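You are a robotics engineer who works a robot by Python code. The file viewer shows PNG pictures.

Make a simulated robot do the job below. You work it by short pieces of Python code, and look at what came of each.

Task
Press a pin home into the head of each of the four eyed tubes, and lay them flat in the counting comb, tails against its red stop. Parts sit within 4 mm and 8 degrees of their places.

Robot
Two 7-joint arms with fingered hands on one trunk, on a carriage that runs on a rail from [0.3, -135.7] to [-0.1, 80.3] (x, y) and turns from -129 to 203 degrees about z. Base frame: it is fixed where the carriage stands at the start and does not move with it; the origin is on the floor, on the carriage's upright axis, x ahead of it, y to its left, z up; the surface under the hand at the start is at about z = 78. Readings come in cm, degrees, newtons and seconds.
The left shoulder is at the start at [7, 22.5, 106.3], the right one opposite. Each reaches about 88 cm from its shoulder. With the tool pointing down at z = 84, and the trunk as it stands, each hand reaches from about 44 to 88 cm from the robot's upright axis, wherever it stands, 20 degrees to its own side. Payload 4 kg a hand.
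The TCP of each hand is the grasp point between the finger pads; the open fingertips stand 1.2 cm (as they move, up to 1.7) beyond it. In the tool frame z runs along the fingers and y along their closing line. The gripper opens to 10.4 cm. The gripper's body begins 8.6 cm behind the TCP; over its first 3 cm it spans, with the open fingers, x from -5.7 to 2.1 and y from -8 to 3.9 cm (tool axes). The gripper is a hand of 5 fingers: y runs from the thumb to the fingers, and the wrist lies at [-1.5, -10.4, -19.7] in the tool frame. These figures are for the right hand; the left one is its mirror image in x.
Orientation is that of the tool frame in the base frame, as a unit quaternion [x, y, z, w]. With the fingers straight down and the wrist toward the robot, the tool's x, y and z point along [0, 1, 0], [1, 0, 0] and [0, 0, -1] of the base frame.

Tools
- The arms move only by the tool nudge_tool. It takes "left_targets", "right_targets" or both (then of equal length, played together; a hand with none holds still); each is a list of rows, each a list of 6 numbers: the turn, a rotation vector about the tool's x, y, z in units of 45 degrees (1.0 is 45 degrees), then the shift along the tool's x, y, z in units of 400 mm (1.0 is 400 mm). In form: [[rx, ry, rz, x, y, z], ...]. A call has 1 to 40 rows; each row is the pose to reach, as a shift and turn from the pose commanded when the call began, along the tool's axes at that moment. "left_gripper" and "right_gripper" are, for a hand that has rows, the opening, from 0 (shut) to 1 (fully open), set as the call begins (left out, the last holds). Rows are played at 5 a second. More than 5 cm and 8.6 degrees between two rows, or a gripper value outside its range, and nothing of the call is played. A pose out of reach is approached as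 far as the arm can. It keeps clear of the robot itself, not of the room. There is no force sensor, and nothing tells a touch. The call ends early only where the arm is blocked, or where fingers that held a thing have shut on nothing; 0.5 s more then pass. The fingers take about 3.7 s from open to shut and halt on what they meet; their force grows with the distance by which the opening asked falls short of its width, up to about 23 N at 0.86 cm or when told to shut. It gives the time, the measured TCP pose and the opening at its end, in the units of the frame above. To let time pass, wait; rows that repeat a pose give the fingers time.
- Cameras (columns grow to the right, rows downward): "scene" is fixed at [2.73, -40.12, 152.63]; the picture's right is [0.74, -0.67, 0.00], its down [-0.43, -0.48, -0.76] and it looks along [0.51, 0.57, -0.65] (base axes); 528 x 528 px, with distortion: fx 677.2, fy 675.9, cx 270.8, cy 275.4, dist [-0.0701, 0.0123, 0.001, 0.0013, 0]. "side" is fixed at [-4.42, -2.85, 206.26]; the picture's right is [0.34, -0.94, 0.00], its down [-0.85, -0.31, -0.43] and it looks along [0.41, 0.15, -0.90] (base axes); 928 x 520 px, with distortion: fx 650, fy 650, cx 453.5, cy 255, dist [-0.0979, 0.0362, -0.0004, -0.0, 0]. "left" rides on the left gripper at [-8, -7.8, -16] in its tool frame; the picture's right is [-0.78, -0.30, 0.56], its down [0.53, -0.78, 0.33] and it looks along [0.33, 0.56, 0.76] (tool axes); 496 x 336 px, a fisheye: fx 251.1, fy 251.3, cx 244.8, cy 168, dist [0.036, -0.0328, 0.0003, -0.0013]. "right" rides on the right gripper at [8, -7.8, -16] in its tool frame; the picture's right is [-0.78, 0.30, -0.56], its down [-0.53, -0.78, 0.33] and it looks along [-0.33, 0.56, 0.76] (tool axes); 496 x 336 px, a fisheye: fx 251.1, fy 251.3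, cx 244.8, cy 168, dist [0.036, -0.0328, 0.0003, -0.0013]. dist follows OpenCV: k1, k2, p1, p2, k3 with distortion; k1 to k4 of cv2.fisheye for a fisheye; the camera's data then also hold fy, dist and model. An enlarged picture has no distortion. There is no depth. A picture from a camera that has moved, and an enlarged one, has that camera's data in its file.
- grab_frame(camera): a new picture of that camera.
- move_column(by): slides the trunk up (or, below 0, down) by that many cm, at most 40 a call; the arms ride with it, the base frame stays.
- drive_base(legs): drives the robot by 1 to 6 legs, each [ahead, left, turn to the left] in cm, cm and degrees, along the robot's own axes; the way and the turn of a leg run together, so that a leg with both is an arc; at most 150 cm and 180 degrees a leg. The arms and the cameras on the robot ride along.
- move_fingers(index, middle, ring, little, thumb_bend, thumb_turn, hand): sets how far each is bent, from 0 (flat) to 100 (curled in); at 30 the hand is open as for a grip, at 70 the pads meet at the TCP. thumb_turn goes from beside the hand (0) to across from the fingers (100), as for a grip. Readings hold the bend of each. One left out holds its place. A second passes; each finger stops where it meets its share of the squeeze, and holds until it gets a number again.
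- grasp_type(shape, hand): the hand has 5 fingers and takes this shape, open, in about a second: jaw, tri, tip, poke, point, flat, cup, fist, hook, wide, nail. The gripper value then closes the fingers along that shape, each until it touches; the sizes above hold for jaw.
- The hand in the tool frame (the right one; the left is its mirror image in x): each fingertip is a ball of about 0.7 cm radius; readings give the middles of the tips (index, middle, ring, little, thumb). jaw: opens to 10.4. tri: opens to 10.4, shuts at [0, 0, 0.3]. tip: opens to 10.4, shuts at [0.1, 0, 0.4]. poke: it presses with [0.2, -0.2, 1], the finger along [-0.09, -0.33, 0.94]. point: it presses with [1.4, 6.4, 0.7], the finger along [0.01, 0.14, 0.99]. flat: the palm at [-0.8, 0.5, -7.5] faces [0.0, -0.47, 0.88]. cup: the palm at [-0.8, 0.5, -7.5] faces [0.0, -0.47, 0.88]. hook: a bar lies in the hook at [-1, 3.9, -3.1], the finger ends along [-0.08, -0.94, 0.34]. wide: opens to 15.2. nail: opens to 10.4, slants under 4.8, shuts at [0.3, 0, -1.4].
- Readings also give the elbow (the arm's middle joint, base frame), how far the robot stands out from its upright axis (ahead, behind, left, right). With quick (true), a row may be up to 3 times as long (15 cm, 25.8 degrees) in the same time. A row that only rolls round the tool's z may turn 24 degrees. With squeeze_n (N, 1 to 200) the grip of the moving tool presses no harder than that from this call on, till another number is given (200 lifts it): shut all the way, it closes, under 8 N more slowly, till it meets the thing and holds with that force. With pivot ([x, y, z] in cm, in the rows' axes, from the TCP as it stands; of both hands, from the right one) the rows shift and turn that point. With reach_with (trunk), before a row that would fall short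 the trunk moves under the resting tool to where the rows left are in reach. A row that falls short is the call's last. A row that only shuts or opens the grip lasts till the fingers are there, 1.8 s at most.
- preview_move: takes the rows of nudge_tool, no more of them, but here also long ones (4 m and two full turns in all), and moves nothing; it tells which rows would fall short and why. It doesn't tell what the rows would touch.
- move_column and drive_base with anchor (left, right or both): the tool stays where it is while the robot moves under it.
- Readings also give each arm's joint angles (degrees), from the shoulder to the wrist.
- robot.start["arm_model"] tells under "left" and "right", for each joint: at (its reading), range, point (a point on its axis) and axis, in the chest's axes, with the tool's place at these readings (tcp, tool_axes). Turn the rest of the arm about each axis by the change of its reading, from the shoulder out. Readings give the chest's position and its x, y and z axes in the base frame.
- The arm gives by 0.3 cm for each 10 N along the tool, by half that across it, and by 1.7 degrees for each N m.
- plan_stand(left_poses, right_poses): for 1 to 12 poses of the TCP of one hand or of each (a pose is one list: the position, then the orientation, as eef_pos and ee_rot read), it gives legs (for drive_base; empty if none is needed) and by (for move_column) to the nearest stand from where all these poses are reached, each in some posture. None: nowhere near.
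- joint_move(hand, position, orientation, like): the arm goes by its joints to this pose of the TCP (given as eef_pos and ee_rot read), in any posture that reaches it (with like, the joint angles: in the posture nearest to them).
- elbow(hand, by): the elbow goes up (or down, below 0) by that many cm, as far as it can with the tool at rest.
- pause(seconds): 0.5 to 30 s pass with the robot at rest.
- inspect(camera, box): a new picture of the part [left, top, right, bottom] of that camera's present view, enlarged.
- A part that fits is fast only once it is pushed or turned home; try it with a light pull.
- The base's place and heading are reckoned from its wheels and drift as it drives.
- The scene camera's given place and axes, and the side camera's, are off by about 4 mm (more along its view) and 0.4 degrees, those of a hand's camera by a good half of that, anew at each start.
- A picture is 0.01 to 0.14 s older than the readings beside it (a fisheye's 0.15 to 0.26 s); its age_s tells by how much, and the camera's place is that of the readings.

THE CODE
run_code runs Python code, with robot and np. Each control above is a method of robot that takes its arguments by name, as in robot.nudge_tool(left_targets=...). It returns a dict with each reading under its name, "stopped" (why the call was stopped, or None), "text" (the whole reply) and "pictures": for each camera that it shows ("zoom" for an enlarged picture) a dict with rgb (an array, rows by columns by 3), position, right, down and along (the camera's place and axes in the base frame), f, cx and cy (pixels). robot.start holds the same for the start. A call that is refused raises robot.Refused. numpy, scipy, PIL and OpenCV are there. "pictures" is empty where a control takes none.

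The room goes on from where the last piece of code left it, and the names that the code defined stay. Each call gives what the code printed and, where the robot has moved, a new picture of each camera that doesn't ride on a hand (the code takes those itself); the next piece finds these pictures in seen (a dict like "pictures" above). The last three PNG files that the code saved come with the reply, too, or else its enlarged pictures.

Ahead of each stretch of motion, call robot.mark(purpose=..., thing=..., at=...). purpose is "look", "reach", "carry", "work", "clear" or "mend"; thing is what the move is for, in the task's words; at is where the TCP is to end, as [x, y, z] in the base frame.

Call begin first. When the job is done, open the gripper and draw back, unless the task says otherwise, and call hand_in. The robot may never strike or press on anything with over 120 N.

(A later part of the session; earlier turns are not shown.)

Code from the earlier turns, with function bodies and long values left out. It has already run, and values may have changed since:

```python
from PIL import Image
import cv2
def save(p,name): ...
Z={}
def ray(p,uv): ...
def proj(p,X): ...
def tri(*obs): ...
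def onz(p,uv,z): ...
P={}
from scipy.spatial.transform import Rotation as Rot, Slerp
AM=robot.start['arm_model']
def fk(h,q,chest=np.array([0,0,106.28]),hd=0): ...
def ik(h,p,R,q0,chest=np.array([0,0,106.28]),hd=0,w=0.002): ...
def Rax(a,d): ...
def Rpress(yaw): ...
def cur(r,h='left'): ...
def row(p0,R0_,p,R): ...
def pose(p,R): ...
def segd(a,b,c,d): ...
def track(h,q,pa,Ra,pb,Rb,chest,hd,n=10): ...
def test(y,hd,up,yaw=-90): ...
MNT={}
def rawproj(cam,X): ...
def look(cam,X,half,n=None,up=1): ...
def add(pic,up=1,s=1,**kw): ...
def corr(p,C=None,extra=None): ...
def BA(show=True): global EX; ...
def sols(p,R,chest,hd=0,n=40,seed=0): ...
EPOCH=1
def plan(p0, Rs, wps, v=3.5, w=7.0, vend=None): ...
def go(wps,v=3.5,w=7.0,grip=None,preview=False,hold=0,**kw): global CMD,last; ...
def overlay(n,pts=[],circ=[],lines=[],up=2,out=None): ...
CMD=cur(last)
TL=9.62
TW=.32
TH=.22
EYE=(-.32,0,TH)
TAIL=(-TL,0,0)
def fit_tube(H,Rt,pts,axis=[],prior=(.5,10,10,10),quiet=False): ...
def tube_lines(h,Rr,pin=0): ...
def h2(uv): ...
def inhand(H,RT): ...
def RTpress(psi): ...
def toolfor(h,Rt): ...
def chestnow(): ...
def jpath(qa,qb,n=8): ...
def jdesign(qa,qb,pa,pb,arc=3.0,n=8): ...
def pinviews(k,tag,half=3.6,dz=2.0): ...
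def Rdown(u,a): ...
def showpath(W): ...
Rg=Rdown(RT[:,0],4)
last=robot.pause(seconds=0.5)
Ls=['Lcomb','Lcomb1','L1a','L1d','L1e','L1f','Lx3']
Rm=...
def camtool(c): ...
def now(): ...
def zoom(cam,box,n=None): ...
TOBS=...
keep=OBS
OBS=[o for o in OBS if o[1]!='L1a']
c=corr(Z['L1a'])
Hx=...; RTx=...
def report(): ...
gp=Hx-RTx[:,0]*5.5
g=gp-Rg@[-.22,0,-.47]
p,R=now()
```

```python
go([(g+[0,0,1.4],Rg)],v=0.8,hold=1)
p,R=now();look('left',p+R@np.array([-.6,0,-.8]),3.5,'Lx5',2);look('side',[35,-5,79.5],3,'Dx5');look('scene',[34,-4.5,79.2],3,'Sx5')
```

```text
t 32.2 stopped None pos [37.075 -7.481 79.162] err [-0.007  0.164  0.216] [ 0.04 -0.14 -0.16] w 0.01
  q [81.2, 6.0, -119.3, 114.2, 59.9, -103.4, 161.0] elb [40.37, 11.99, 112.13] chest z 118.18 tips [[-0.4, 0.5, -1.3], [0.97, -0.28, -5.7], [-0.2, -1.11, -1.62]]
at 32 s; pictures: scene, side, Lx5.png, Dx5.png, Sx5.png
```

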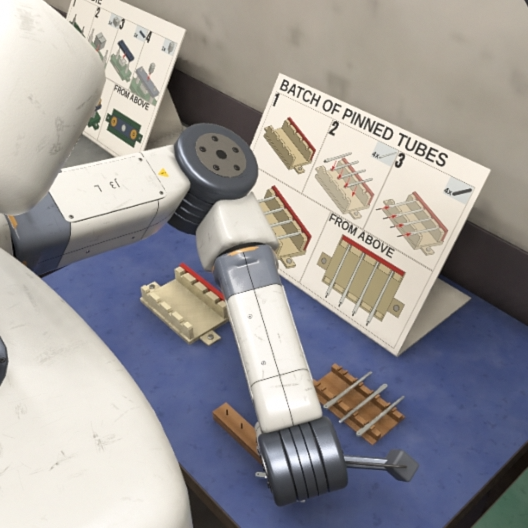

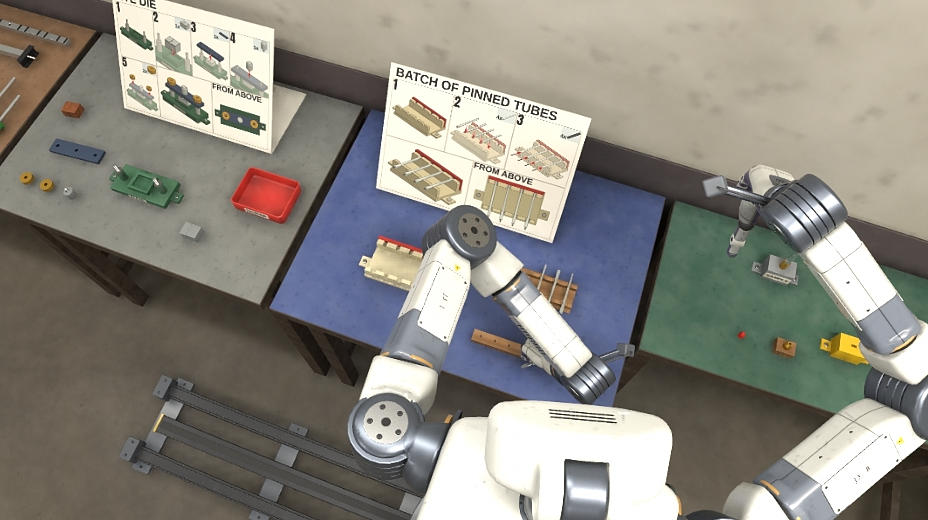

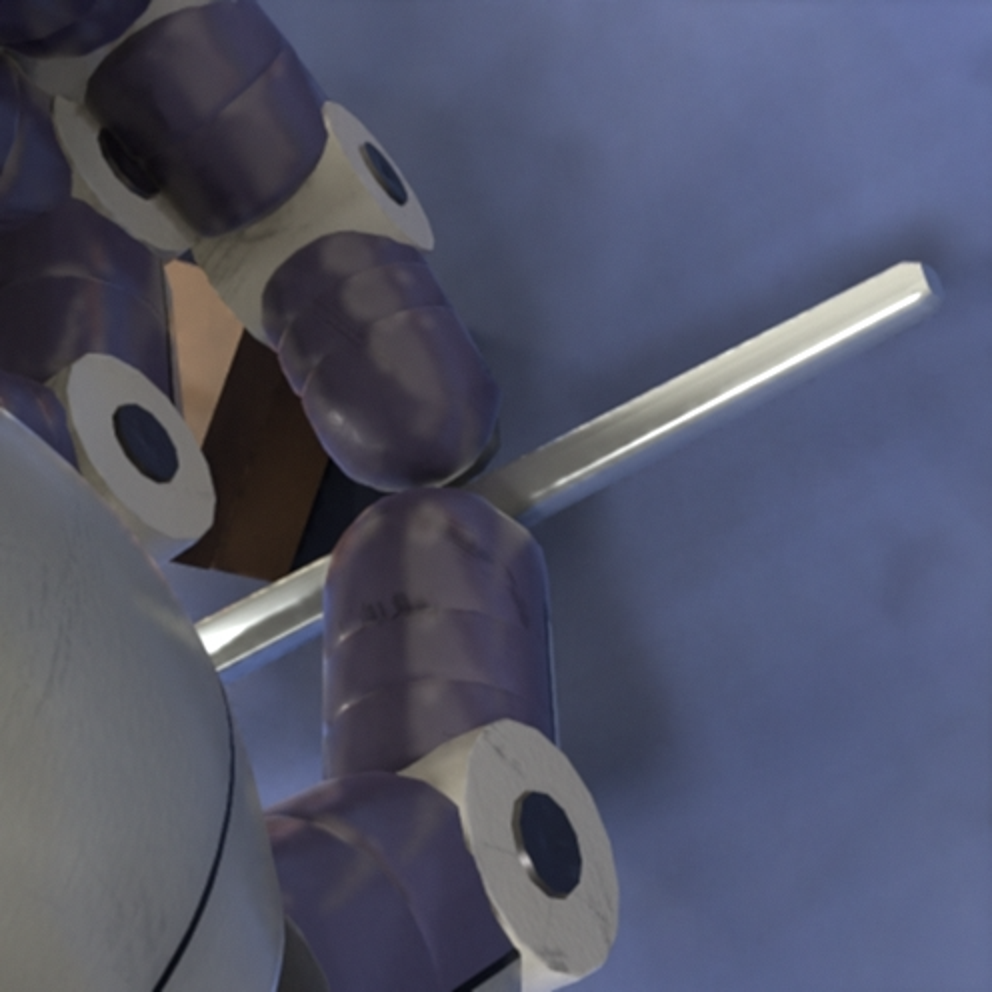

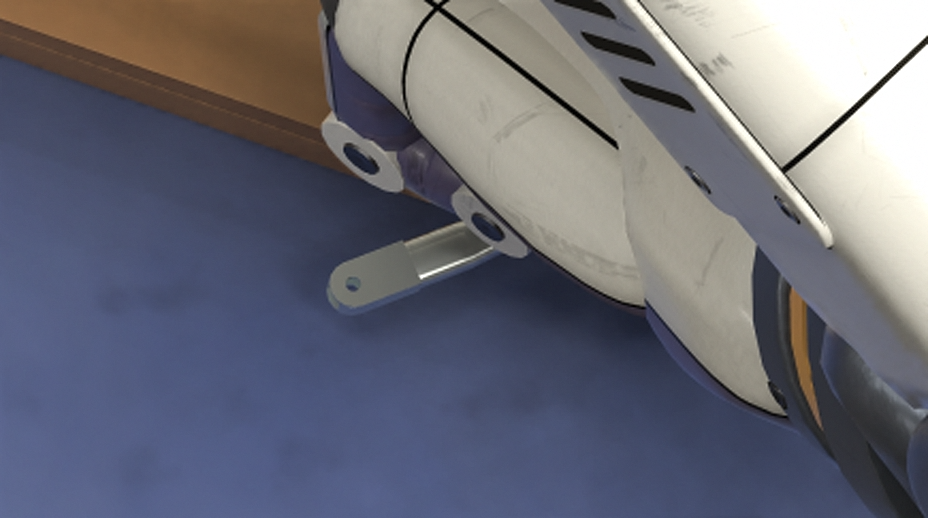

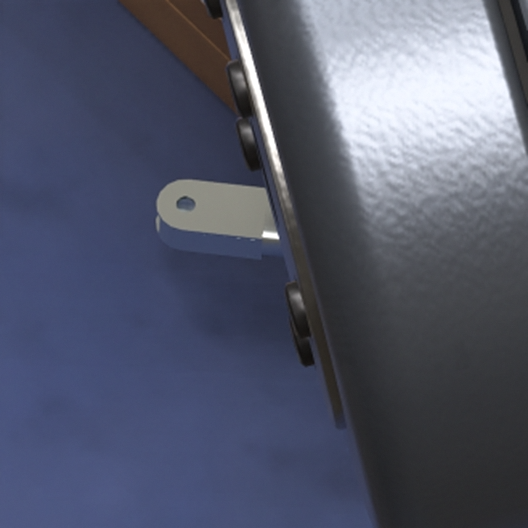

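```python
def inhand(H,RT,pose=None):
    p,R=pose or CMD;ht,Rt=R.T@(H-p),R.T@RT;print('in hand: mouth',ht,'axis',Rt[:,0],'top',Rt[:,2],'at x=0',ht-Rt[:,0]*ht[0]/Rt[0,0]);return ht,Rt
H,RT=fit_tube(Hx+[0,0,1.4],RTx,[(EYE,'Sx5',(186,203),1),(EYE,'Dx5',(353.5,284),1),(TAIL,'Lx5',h2((930,286)),6),((-1.2,-TW,TH),'Dx5',(402,240),2),((-1.2,TW,TH),'Dx5',(422,285),2)],[('Lx5',h2((208,650)),6)],prior=(1,5,10,10))
HT,RTT=inhand(H,RT)
last=robot.pause(seconds=3);report()
look('left',p+R@np.array([-.6,0,-.8]),3.5,'Lx6',2);look('side',[35,-5,79.5],3,'Dx6');look('scene',[34,-4.5,79.2],3,'Sx6')
```

```text
res [-0.9  0.5  0.2 -0.5  0.1 -0.1  0.9 -0.3  0.2 -1.2 -0.9] sd [0.02 0.02 0.04 4.57 1.4  0.72]
mouth [33.432 -3.869 79.939] axis [-0.651  0.759 -0.008] top [-0.026 -0.012  1.   ] tail [ 39.695 -11.17   80.016]
in hand: mouth [ 5.303  0.247 -0.624] axis [0.991 0.106 0.077] top [ 0.081 -0.027 -0.996] at x=0 [ 0.    -0.321 -1.037]
t 35.2 stopped None pos [37.081 -7.485 79.158] err [-0.001  0.16   0.211] [ 0.06 -0.13 -0.16] w 0.01
  q [81.2, 6.0, -119.2, 114.2, 59.9, -103.4, 161.0] elb [40.37, 11.99, 112.13] chest z 118.18 tips [[-0.4, 0.5, -1.3], [0.97, -0.28, -5.7], [-0.2, -1.11, -1.62]]
at 35 s; pictures: scene, side, Lx6.png, Dx6.png, Sx6.png
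```

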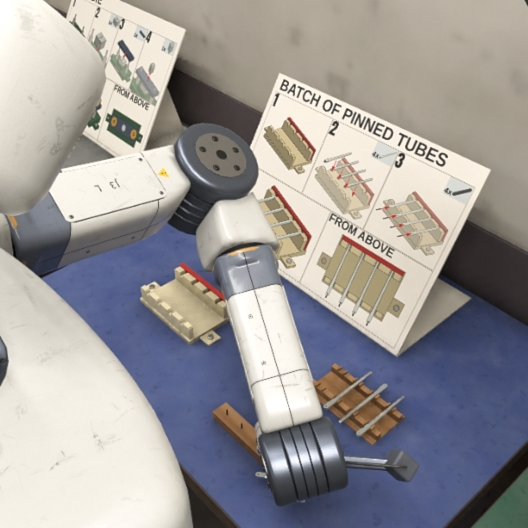

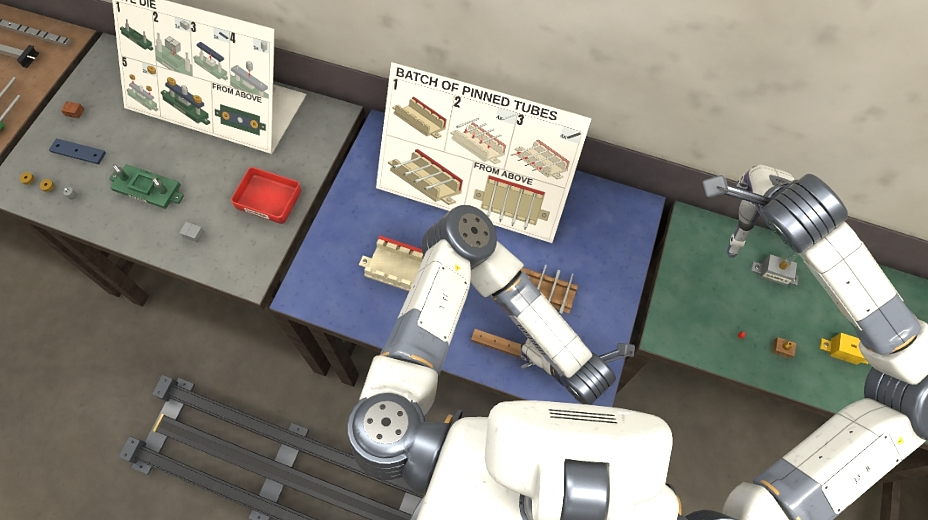

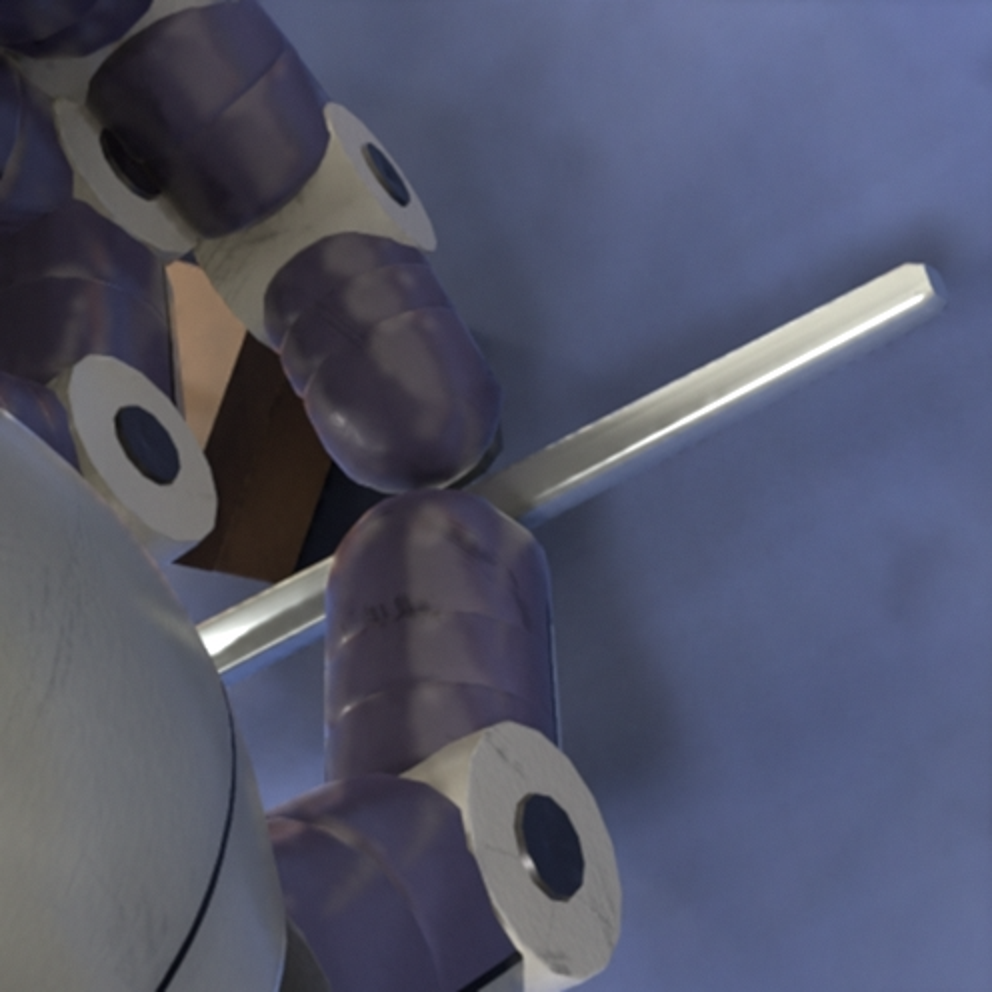

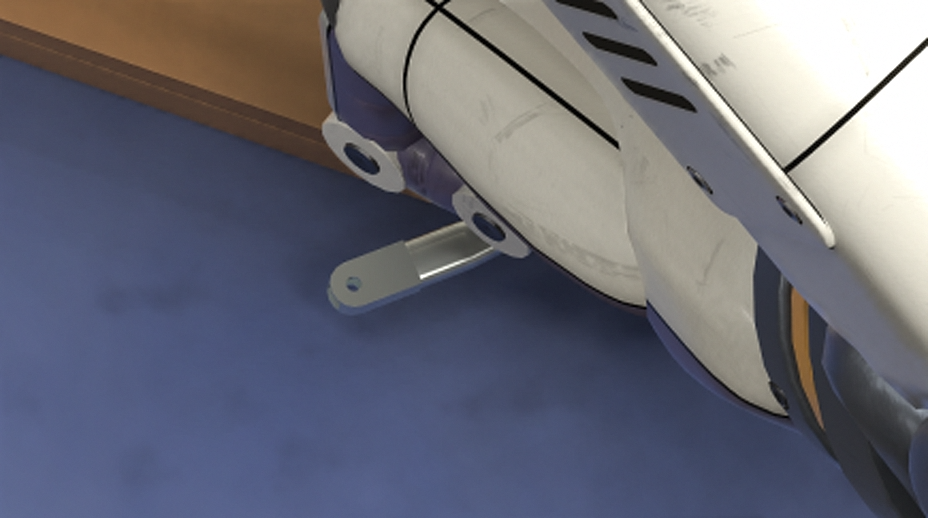

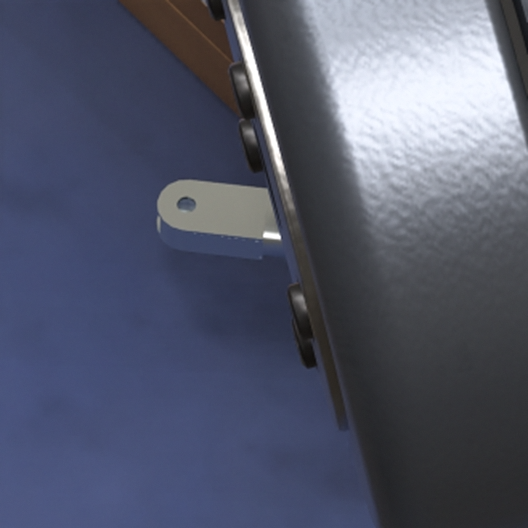

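```python
PSI=-97
pp,Rp=toolfor(P['pin1t']+[0,0,1.6],RTpress(PSI))
up=(CMD[0]+[0,0,4],CMD[1])
qn=ik('left',*up,np.array(last['left_joint angles']),chestnow())[0]
QP=np.array([67,72,-124,107,38,46,91.])
qb,e=ik('left',pp,Rp,QP,chestnow());print(qb,e)
W=[up]+jdesign(qn,qb,up[0],pp)+[(pp,Rp),(pp-[0,0,1.0],Rp)]
def showpath(W):
    for p_,R_ in W: print(np.round(p_,1),'mouth',(p_+R_@HT).round(1),'palm',(p_+R_@[5.8,0,-8]).round(1),'cam',(p_+R_@[-8,-7.8,-16]).round(1),'wr',(p_+R_@[1.5,-10.4,-19.7]).round(1))
showpath(W);go(W,preview=True,w=6.5,v=2)
```

```text
[  67.101   73.51  -124.509  111.679   45.217   39.907   97.742] 0.00014147848677725767
[37.1 -7.6 82.9] mouth [33.4 -3.9 83.9] palm [33.3 -4.1 91.3] cam [ 38.4 -19.6  98.3] wr [ 29.9 -15.1 102.7]
[37.1 -6.1 84.8] mouth [33.9 -1.8 85.3] palm [34.7 -0.4 92.5] cam [ 39.4 -14.3 102.4] wr [ 31.9  -8.2 106.4]
[37.1 -4.5 86.3] mouth [34.  -0.2 85.9] palm [35.4  3.1 92.4] cam [ 40.5  -8.1 105.2] wr [ 33.4  -0.8 108. ]
[37.1 -3.  87.4] mouth [33.9  1.  85.8] palm [35.3  6.  91.1] cam [ 40.9  -0.9 106.5] wr [ 33.8   6.8 107.2]
[37.1 -1.4 88.2] mouth [33.9  1.8 85.4] palm [34.8  8.1 89.1] cam [ 40.    6.1 105.9] wr [ 32.6  13.3 104.3]
[37.1  0.1 88.6] mouth [34.1  2.6 84.8] palm [34.7  9.6 87.1] cam [ 38.2  11.5 104.4] wr [ 30.9  17.9 100.5]
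[37.1  1.7 88.6] mouth [34.8  3.5 84.1] palm [35.2 10.8 85.3] cam [ 36.1  15.4 102.4] wr [29.7 21.2 96.5]
[37.1  3.2 88.2] mouth [35.8  4.6 83.2] palm [36.3 12.  83.7] cam [ 34.3  18.4 100.1] wr [29.3 23.7 92.5]
[37.1  4.8 87.4] mouth [36.9  5.9 82.2] palm [37.8 13.2 82.3] cam [32.7 21.  97.4] wr [29.8 25.9 88.6]
[37.1  4.8 86.4] mouth [36.9  5.9 81.2] palm [37.8 13.2 81.3] cam [32.7 21.  96.4] wr [29.8 25.9 87.6]
23 every row is in reach
left fingertips at the last pose, as now bent (base frame): [[37.9, 6.1, 87.0], [37.6, 10.7, 86.1], [37.4, 11.5, 84.6], [37.3, 12.2, 83.5], [36.3, 6.5, 87.0]]
at 35 s; pictures: scene, side
```

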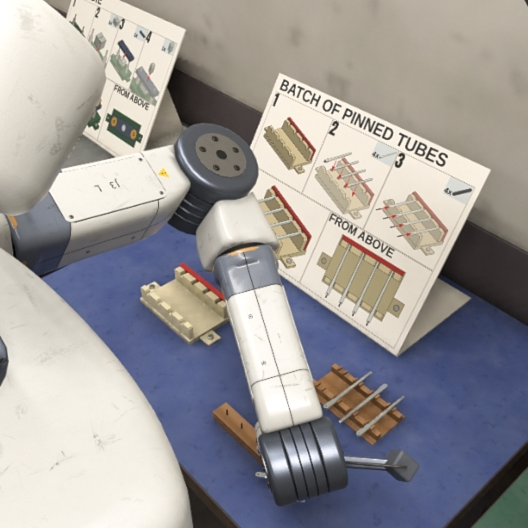

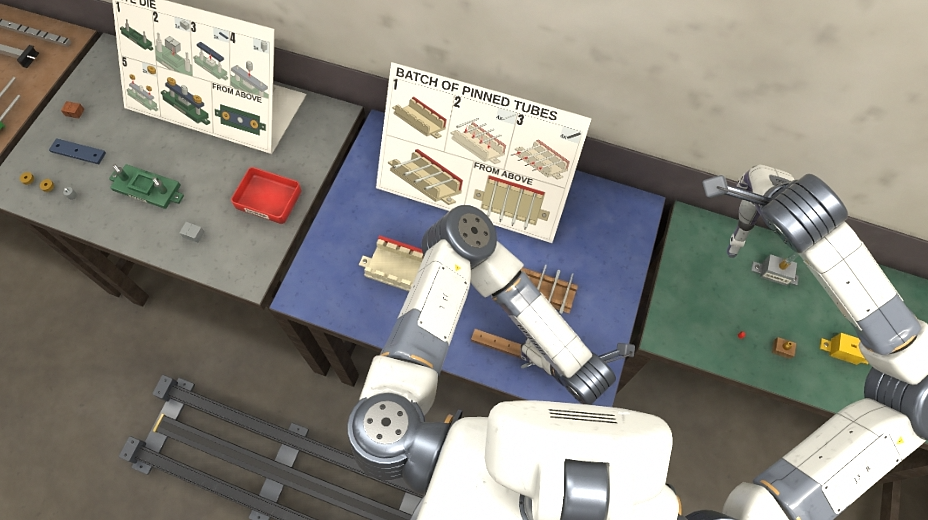

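```python
robot.mark(purpose='carry',thing='first eyed tube',at=list(pp-[0,0,1]))
go(W,w=6.5,v=2,hold=1)
def pinviews(k,tag,dz=0.3):
    X=P['pin%dt'%k]
    look('scene',X+[0,0,4.3+dz],4.6,'S'+tag,2);look('scene',X+[0,0,dz],1.6,'T'+tag,2);look('side',X+[0,0,2.5+dz],3,'D'+tag)
pinviews(1,'1g')
```

```text
t 40.2 stopped None pos [37.178  4.824 86.658] err [0.075 0.035 0.231] [-0.01 -0.02 -0.1 ] w 0.0
  q [63.2, 72.6, -121.3, 109.8, 44.2, 40.6, 98.2] elb [17.26, 42.43, 112.04] chest z 118.21 tips [[-0.44, 0.45, -1.46], [0.97, -0.28, -5.7], [-0.33, -1.15, -1.4]]
at 40 s; pictures: scene, side, S1g.png, T1g.png, D1g.png
```

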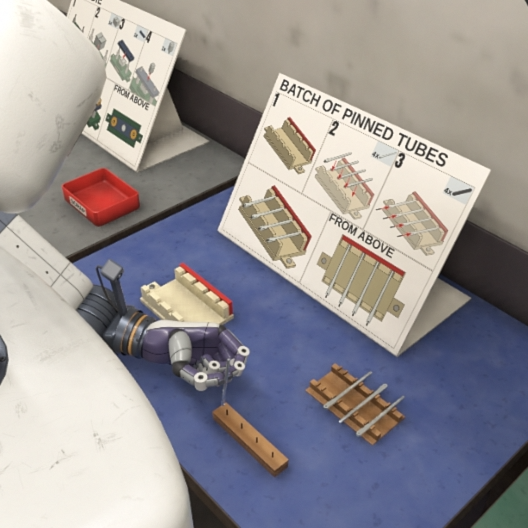

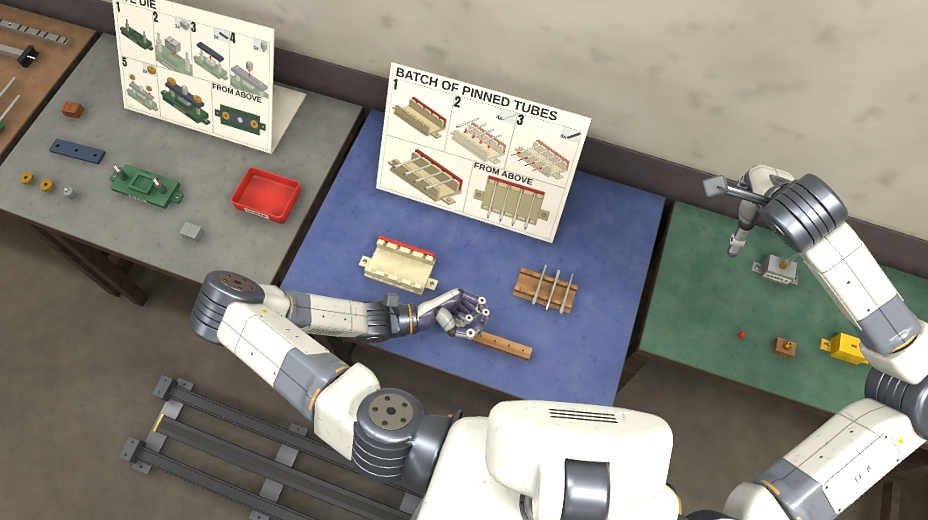

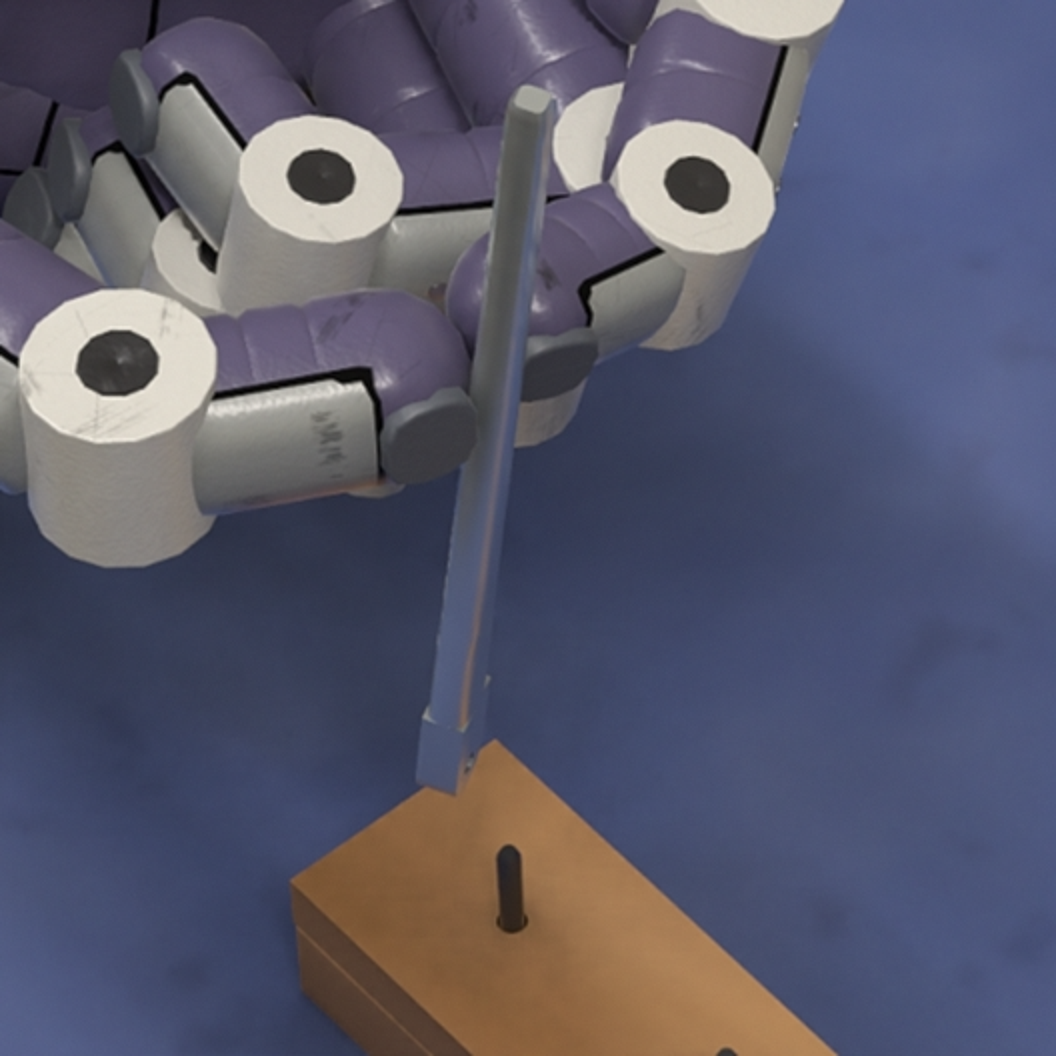

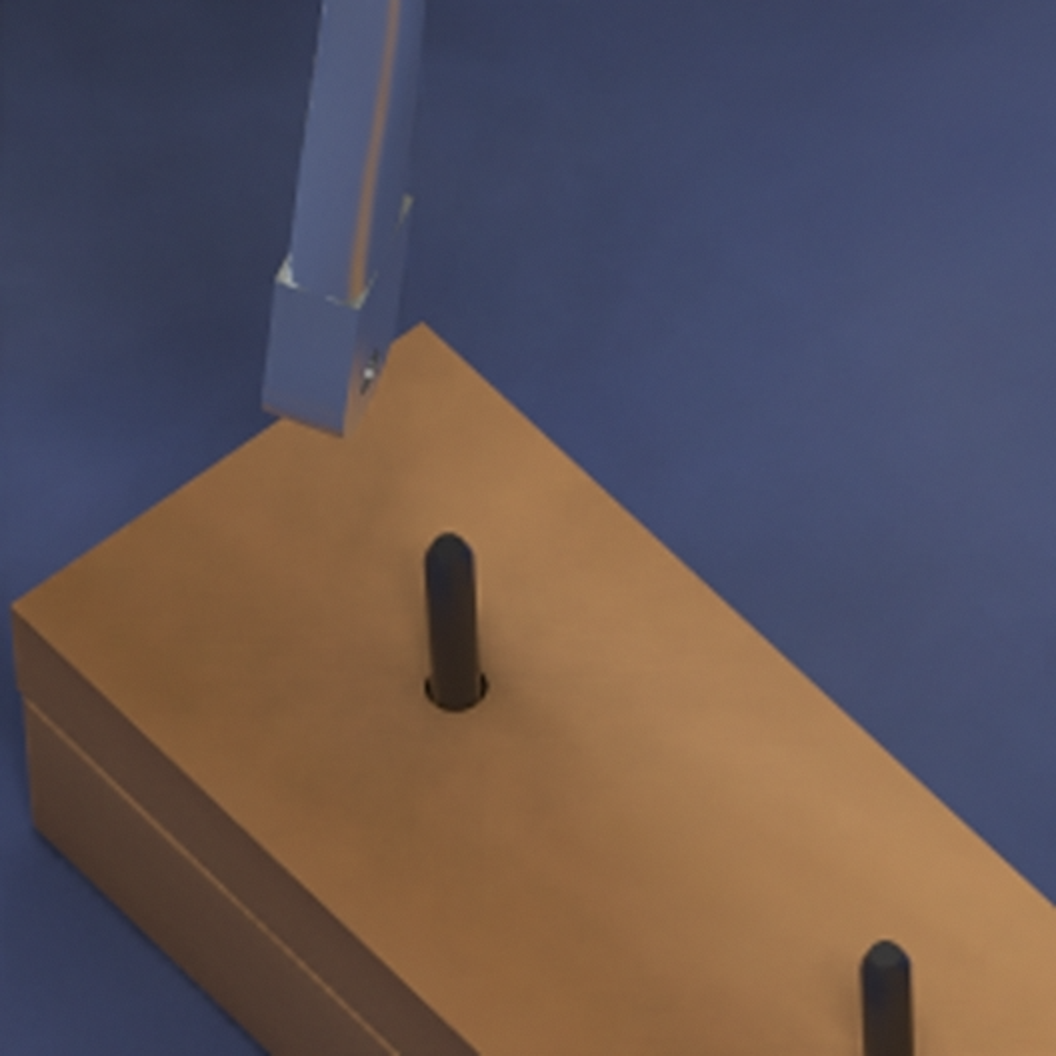

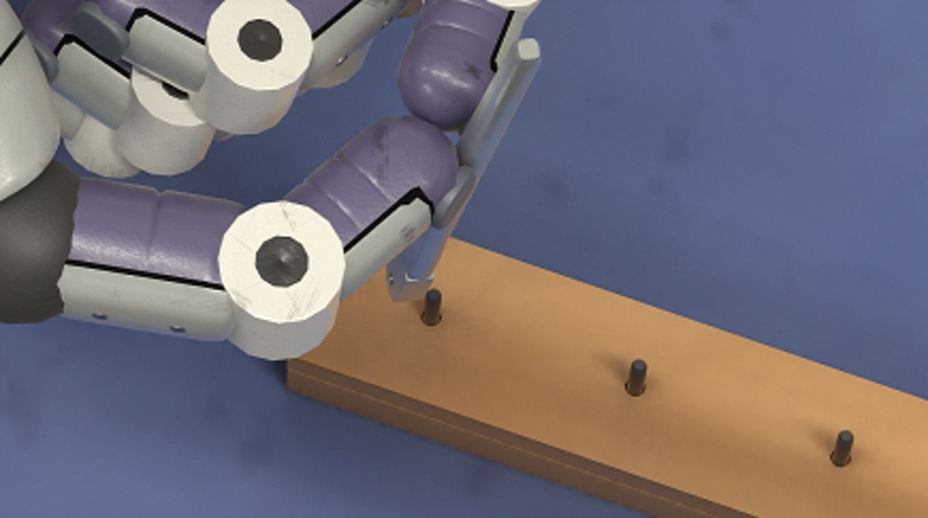

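```python
look('side',P['pin1t']+[0,0,.6],1.0,'E1g')
print(RTpress(PSI))
SH=lambda a,b:(-1.2,a*TW,b*TH);EYEB=(-.32,0,-TH)
H,RT=fit_tube(P['pin1t']+[0,0,.6],RTpress(PSI),[(TAIL,'S1g',h2((531,100)),1),(TAIL,'D1g',(528,47),1),(EYEB,'T1g',h2((372,372)),2),(SH(-1,1),'T1g',h2((276,279)),2),(SH(-1,-1),'T1g',h2((360,308)),2),(SH(1,-1),'T1g',h2((412,197)),2),(EYE,'D1g',(392,281),2)],prior=(1,30,20,20))
inhand(H,RT);print(H-P['pin1t'])
overlay('T1g',lines=tube_lines(H,RT),pts=[P['pin1t'],P['pin1b'],H]);overlay('E1g',lines=tube_lines(H,RT),pts=[P['pin1t'],P['pin1b'],H],up=1)
```

```text
[[ 0.    -0.993  0.122]
 [ 0.     0.122  0.993]
 [-1.    -0.     0.   ]]
res [  3.9   6.2  -4.9  -1.7  -3.6  -5.7   6.2   8.9 -15.4 -19.    7.9   8.9  11.8   3.4] sd [0.02 0.02 0.03 1.62 0.15 0.21]
mouth [36.768  6.269 81.161] axis [-0.041  0.116 -0.992] top [-0.612 -0.788 -0.067] tail [37.165  5.153 90.708]
in hand: mouth [ 5.389  0.011 -0.998] axis [ 0.998  0.048 -0.031] top [ 0.05  -0.478  0.877] at x=0 [ 0.    -0.247 -0.83 ]
[-0.182  0.411  0.568]
at 40 s; pictures: E1g.png, T1g_o.png, E1g_o.png
```

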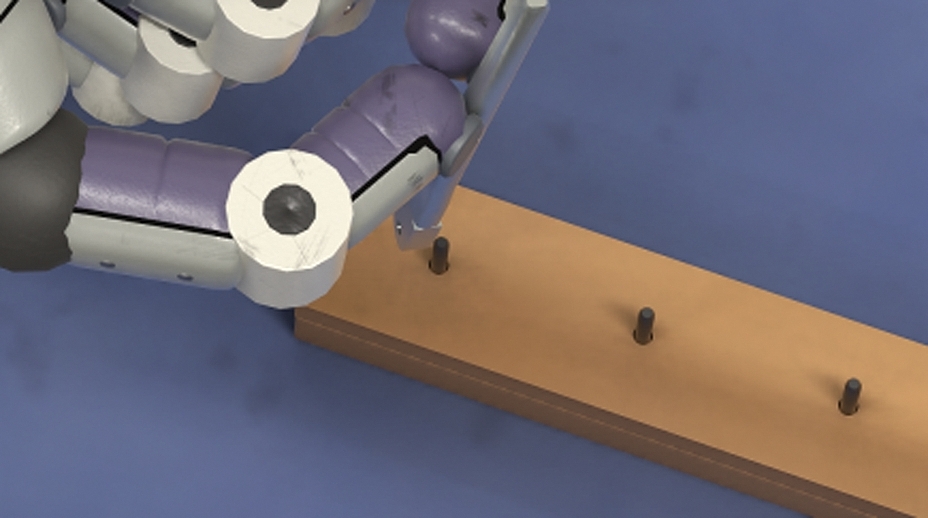

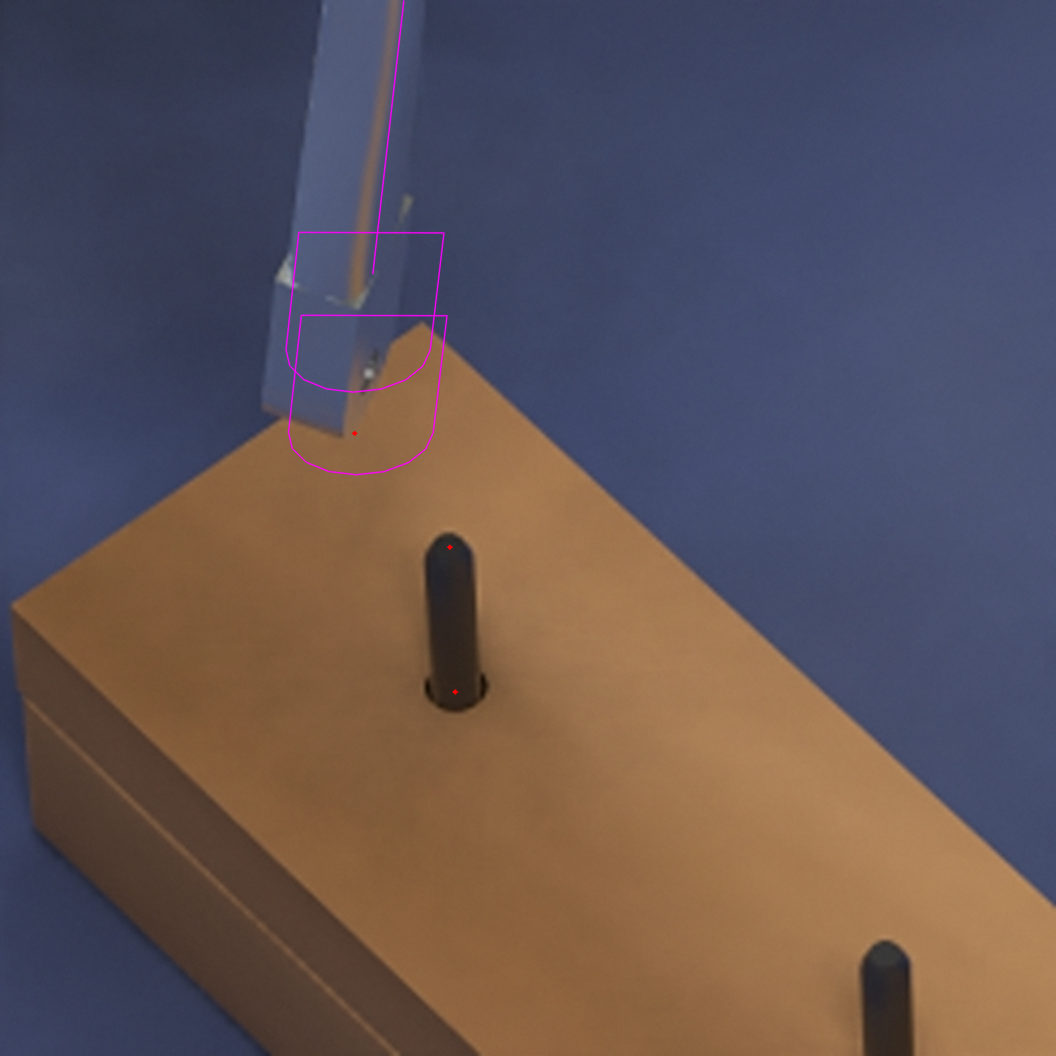

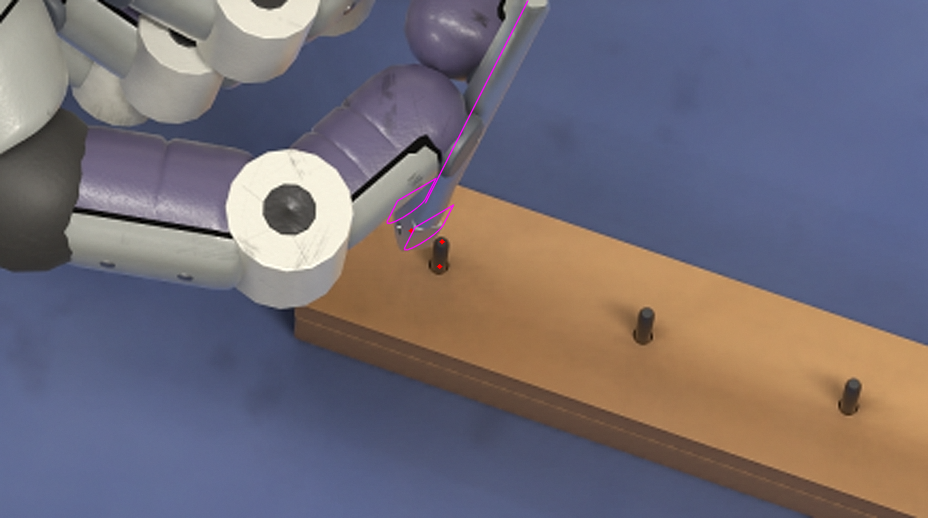

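```python
def crop(src,X,half,n,size=800,gain=1.0):
    c=Z[src];cc=corr(c);uv=proj(cc,X);s=size/2/(half*c['f']/((X-cc['position'])@cc['along']))
    M=np.array([[s,0,size/2-s*uv[0]],[0,s,size/2-s*uv[1]]])
    q=dict(c);im=cv2.warpAffine(c['rgb'],M,(size,size),flags=cv2.INTER_CUBIC).astype(float)
    q['rgb']=np.clip((im-im.mean())*gain+im.mean()*(1.15 if gain>1 else 1),0,255).astype(np.uint8)
    q.update(f=c['f']*s,cx=s*c['cx']+M[0,2],cy=s*c['cy']+M[1,2]);Z[n]=q;save(q,n+'.png');return q
pts=[(TAIL,'S1g',h2((531,100)),1),(TAIL,'D1g',(528,47),1),(EYEB,'T1g',h2((372,372)),2),(SH(1,1),'T1g',h2((276,279)),2),(SH(1,-1),'T1g',h2((360,308)),2),(SH(-1,-1),'T1g',h2((412,197)),2),(EYE,'D1g',(392,281),2)]
H,RT=fit_tube(P['pin1t']+[0,0,.6],RTpress(PSI),pts,prior=(1,30,20,20))
inhand(H,RT);print(H-P['pin1t'])
crop('E1g',P['pin1t']+[0,0,.6],1.3,'F1g',gain=1.5)
overlay('T1g',lines=tube_lines(H,RT),pts=[P['pin1t'],P['pin1b'],H]);overlay('F1g',lines=tube_lines(H,RT),pts=[P['pin1t'],P['pin1b'],H],up=1)
```

```text
res [ 0.2 -1.5  0.3  0.8  0.5 -0.2 -1.5  0.4  1.3  0.8  0.2  0.3 -1.5 -0.9] sd [0.02 0.02 0.03 1.59 0.11 0.13]
mouth [36.599  6.266 81.546] axis [-0.044  0.126 -0.991] top [-0.52   0.844  0.13 ] tail [37.021  5.053 91.08 ]
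in hand: mouth [ 5.023 -0.196 -0.998] axis [ 0.998  0.044 -0.041] top [-0.003 -0.65  -0.76 ] at x=0 [ 0.    -0.415 -0.794]
[-0.351  0.408  0.954]
at 40 s; pictures: F1g.png, T1g_o.png, F1g_o.png
```

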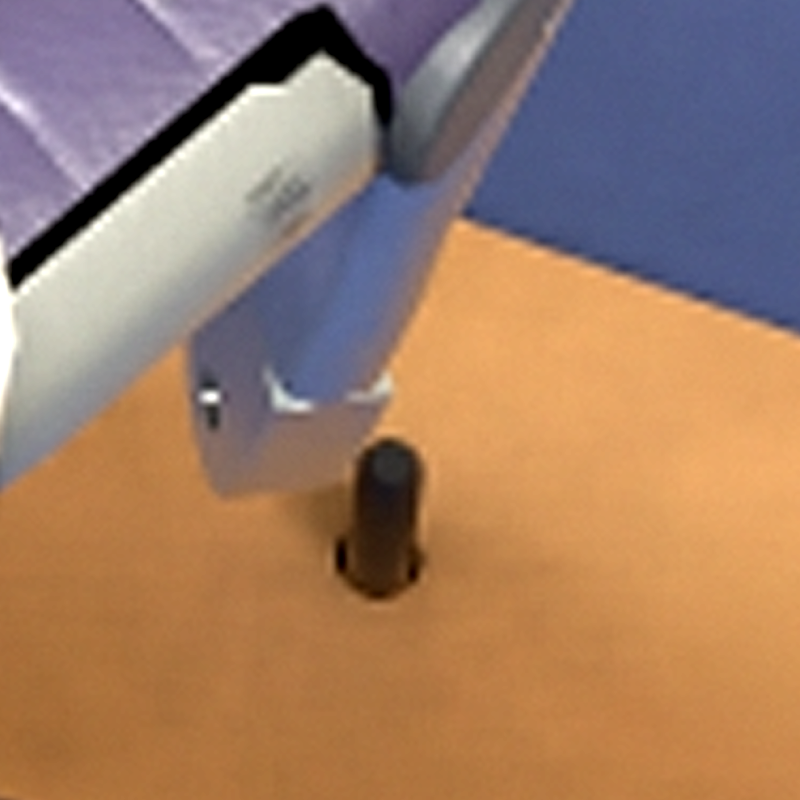

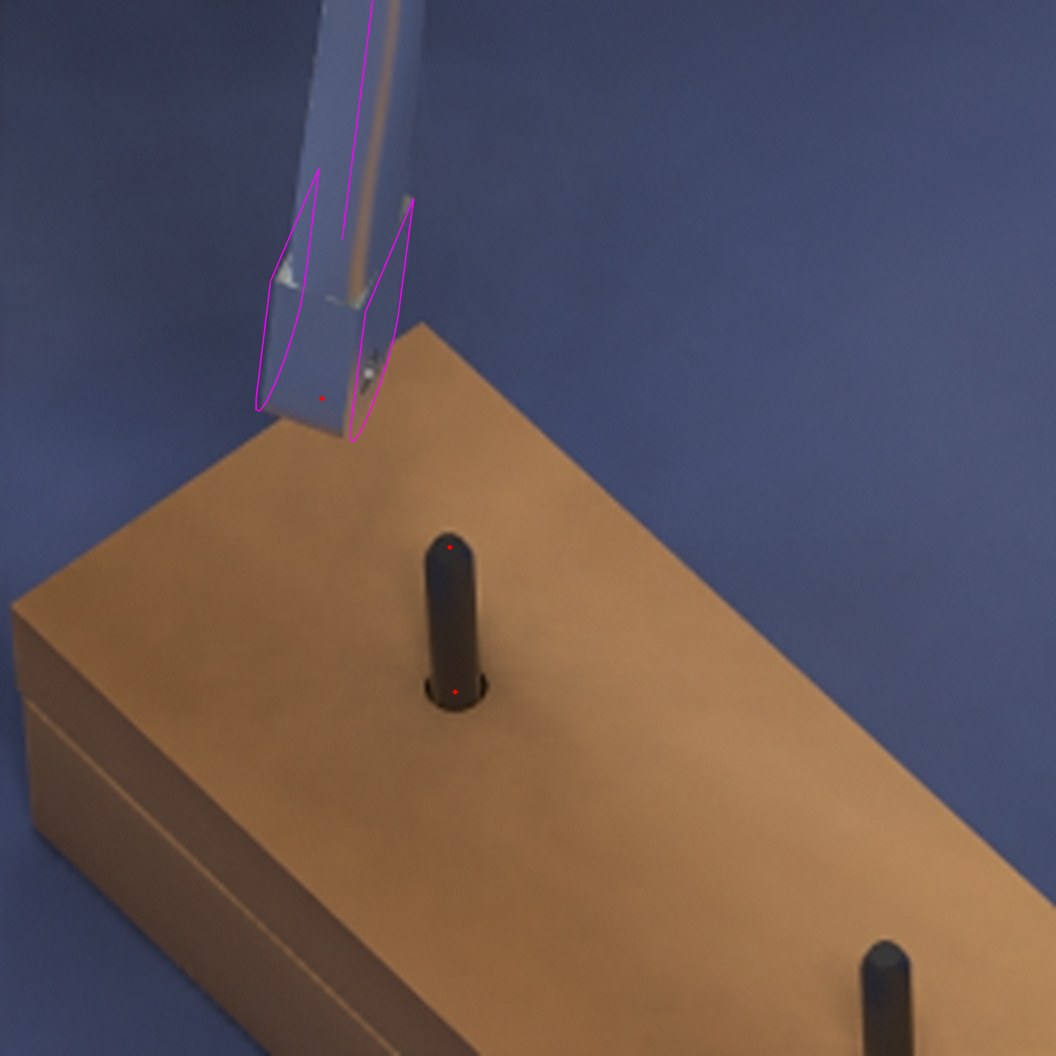

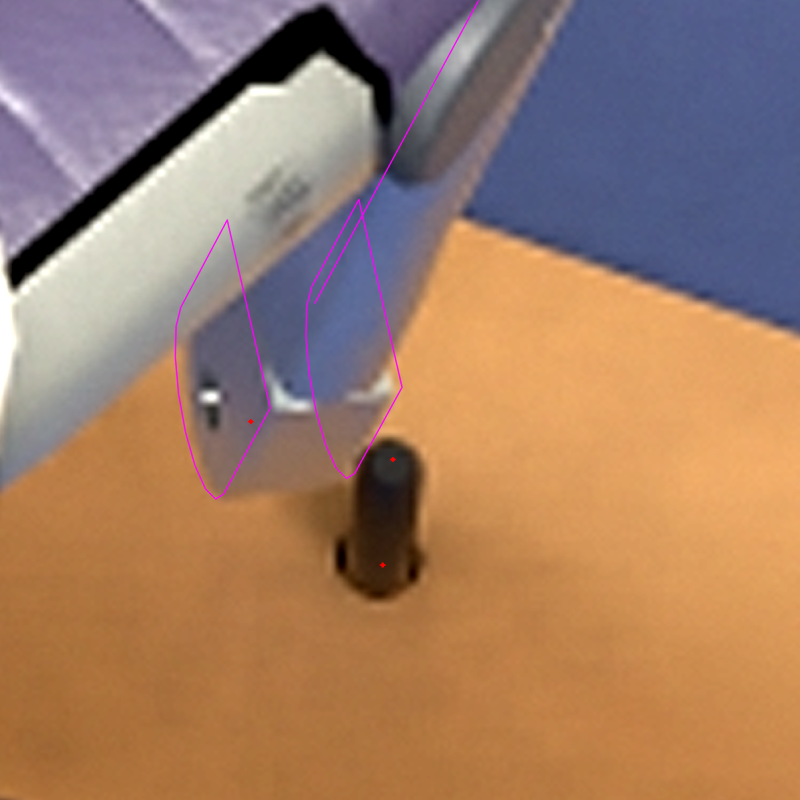

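```python
TH=.197;TW=.315;EYE=(-.32,0,TH);EYEB=(-.32,0,-TH)
pts=[(TAIL,'S1g',h2((531,100)),1),(TAIL,'D1g',(528,47),1),(EYEB,'T1g',h2((372,372)),2),(SH(1,1),'T1g',h2((276,279)),2),(SH(1,-1),'T1g',h2((360,308)),2),(SH(-1,-1),'T1g',h2((412,197)),2),(EYE,'F1g',(209,402),5),(SH(1,1),'F1g',(275,412),5),(SH(1,-1),'F1g',(393,394),5)]
H,RT=fit_tube(H,RT,pts,prior=(1,30,20,20));HT,RTT=inhand(H,RT)
def upright(RT,d=(0,0,-1)):
    d=np.array(d,float);d/=np.linalg.norm(d);c=np.cross(RT[:,0],d);return Rot.from_rotvec(c/np.linalg.norm(c)*np.arcsin(np.linalg.norm(c))).as_matrix()@RT
def wristlow(p,R):
    q,e=ik('left',p,R,np.array(last['left_joint angles']),chestnow());pts=fk('left',q,chestnow())[2]
    m=AM['left'];Rr=np.eye(3)
    for i in range(5): Rr=Rr@Rot.from_rotvec(np.array(m['axis'][i])*np.radians(q[i]-m['at'][i])).as_matrix()
    a6=Rr@m['axis'][5];return q.round(0),pts[5],a6,pts[5][2]-3.8*np.hypot(a6[0],a6[1])-4.3*abs(a6[2])
for dy in(0,10,20):
    p_,R_=toolfor(P['pin1b'],Rax('z',dy)@upright(RT));print(dy,wristlow(p_,R_),'palm',p_+R_@[5.8,2,-9])
```

```text
res [ 0.2 -1.3  0.2  0.8 -0.7  0.1 -0.3  0.8 -0.2  0.7 -0.7  0.9  0.2 -0.4  0.1 -1.2  0.2 -0.9] sd [0.01 0.01 0.02 1.36 0.08 0.09]
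mouth [36.596  6.259 81.54 ] axis [-0.044  0.125 -0.991] top [-0.504  0.854  0.13 ] tail [37.022  5.054 91.075]
in hand: mouth [ 5.028 -0.196 -0.991] axis [ 0.998  0.043 -0.04 ] top [-0.003 -0.636 -0.772] at x=0 [ 0.    -0.415 -0.791]
0 (array([  57.,   67., -120.,  101.,   47.,   53.,   96.]), array([29.904, 26.058, 82.837]), array([-0.882, -0.469, -0.044]), np.float64(78.85195211653237)) palm [40.295 13.376 78.423]
10 (array([  51.,   68., -117.,  106.,   60.,   52.,   82.]), array([26.501, 24.533, 82.836]), array([-0.774, -0.604,  0.19 ]), np.float64(78.28829857160031)) palm [38.936 13.847 78.423]
20 (array([  47.,   68., -117.,  111.,   73.,   56.,   68.]), array([23.414, 22.44 , 82.835]), array([-0.608, -0.672,  0.423]), np.float64(77.57293442989624)) palm [37.515 14.075 78.423]
at 40 s; pictures: none, as the robot has not moved
```

```python
RTd=upright(RT,(0,.025,-1))
robot.mark(purpose='work',thing='pin into first eyed tube',at=list(toolfor(P['pin1b'],RTd)[0]))
go([toolfor(P['pin1t']+[0,0,.25],RTd)],v=.3,w=2,hold=1)
def pinviews(k,tag,Hp,RTp,pin=0):
    X=P['pin%dt'%k]
    look('scene',Hp+[0,0,4.2],4.6,'S'+tag);look('scene',Hp,1.6,'T'+tag);look('side',Hp+[0,0,2.5],3,'D'+tag)
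    tl=Hp-TL*RTp[:,0]
    a=crop('T'+tag,Hp+[0,0,.3],1.1,'a'+tag,500,1.5);b=crop('D'+tag,Hp+[0,0,.3],1.1,'b'+tag,500,1.5);c=crop('S'+tag,tl,1.1,'c'+tag,500,1.3);d=crop('D'+tag,tl,1.1,'d'+tag,500,1.3)
    save(Z['S'+tag],'S'+tag+'.png')
    Image.fromarray(np.vstack([np.hstack([a['rgb'],b['rgb']]),np.hstack([c['rgb'],d['rgb']])])).save('M'+tag+'.png')
    mosaic(k,tag,Hp,RTp,pin)
def mosaic(k,tag,Hp,RTp,pin=0):
    ims=[]
    for x in 'abcd':
        overlay(x+tag,lines=tube_lines(Hp,RTp,pin),pts=[P['pin%dt'%k],P['pin%db'%k],Hp],up=1,out='tmp');ims.append(np.array(Image.open('tmp.png')))
    import os;os.remove('tmp.png')
    Image.fromarray(np.vstack([np.hstack(ims[:2]),np.hstack(ims[2:])])).save('O'+tag+'.png')
def mp(tag,*items):
    return [(t,'abcd'[int(uv[0]>=500)+2*int(uv[1]>=500)]+tag,(uv[0]%500,uv[1]%500),4) for t,uv in items]
pinviews(1,'1h',P['pin1t']+[0,0,.25],RTd)
```

```text
t 41.8 stopped None pos [37.12   4.899 86.196] err [-0.115  0.013  0.326] [ 0.09  0.02 -0.11] w 0.0
  q [58.8, 69.0, -120.2, 104.6, 45.8, 49.9, 96.3] elb [18.16, 41.39, 110.21] chest z 118.21 tips [[-0.35, 0.62, -1.25], [0.97, -0.28, -5.7], [-0.28, -1.08, -1.46]]
at 42 s; pictures: scene, side, S1h.png, M1h.png, O1h.png
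```

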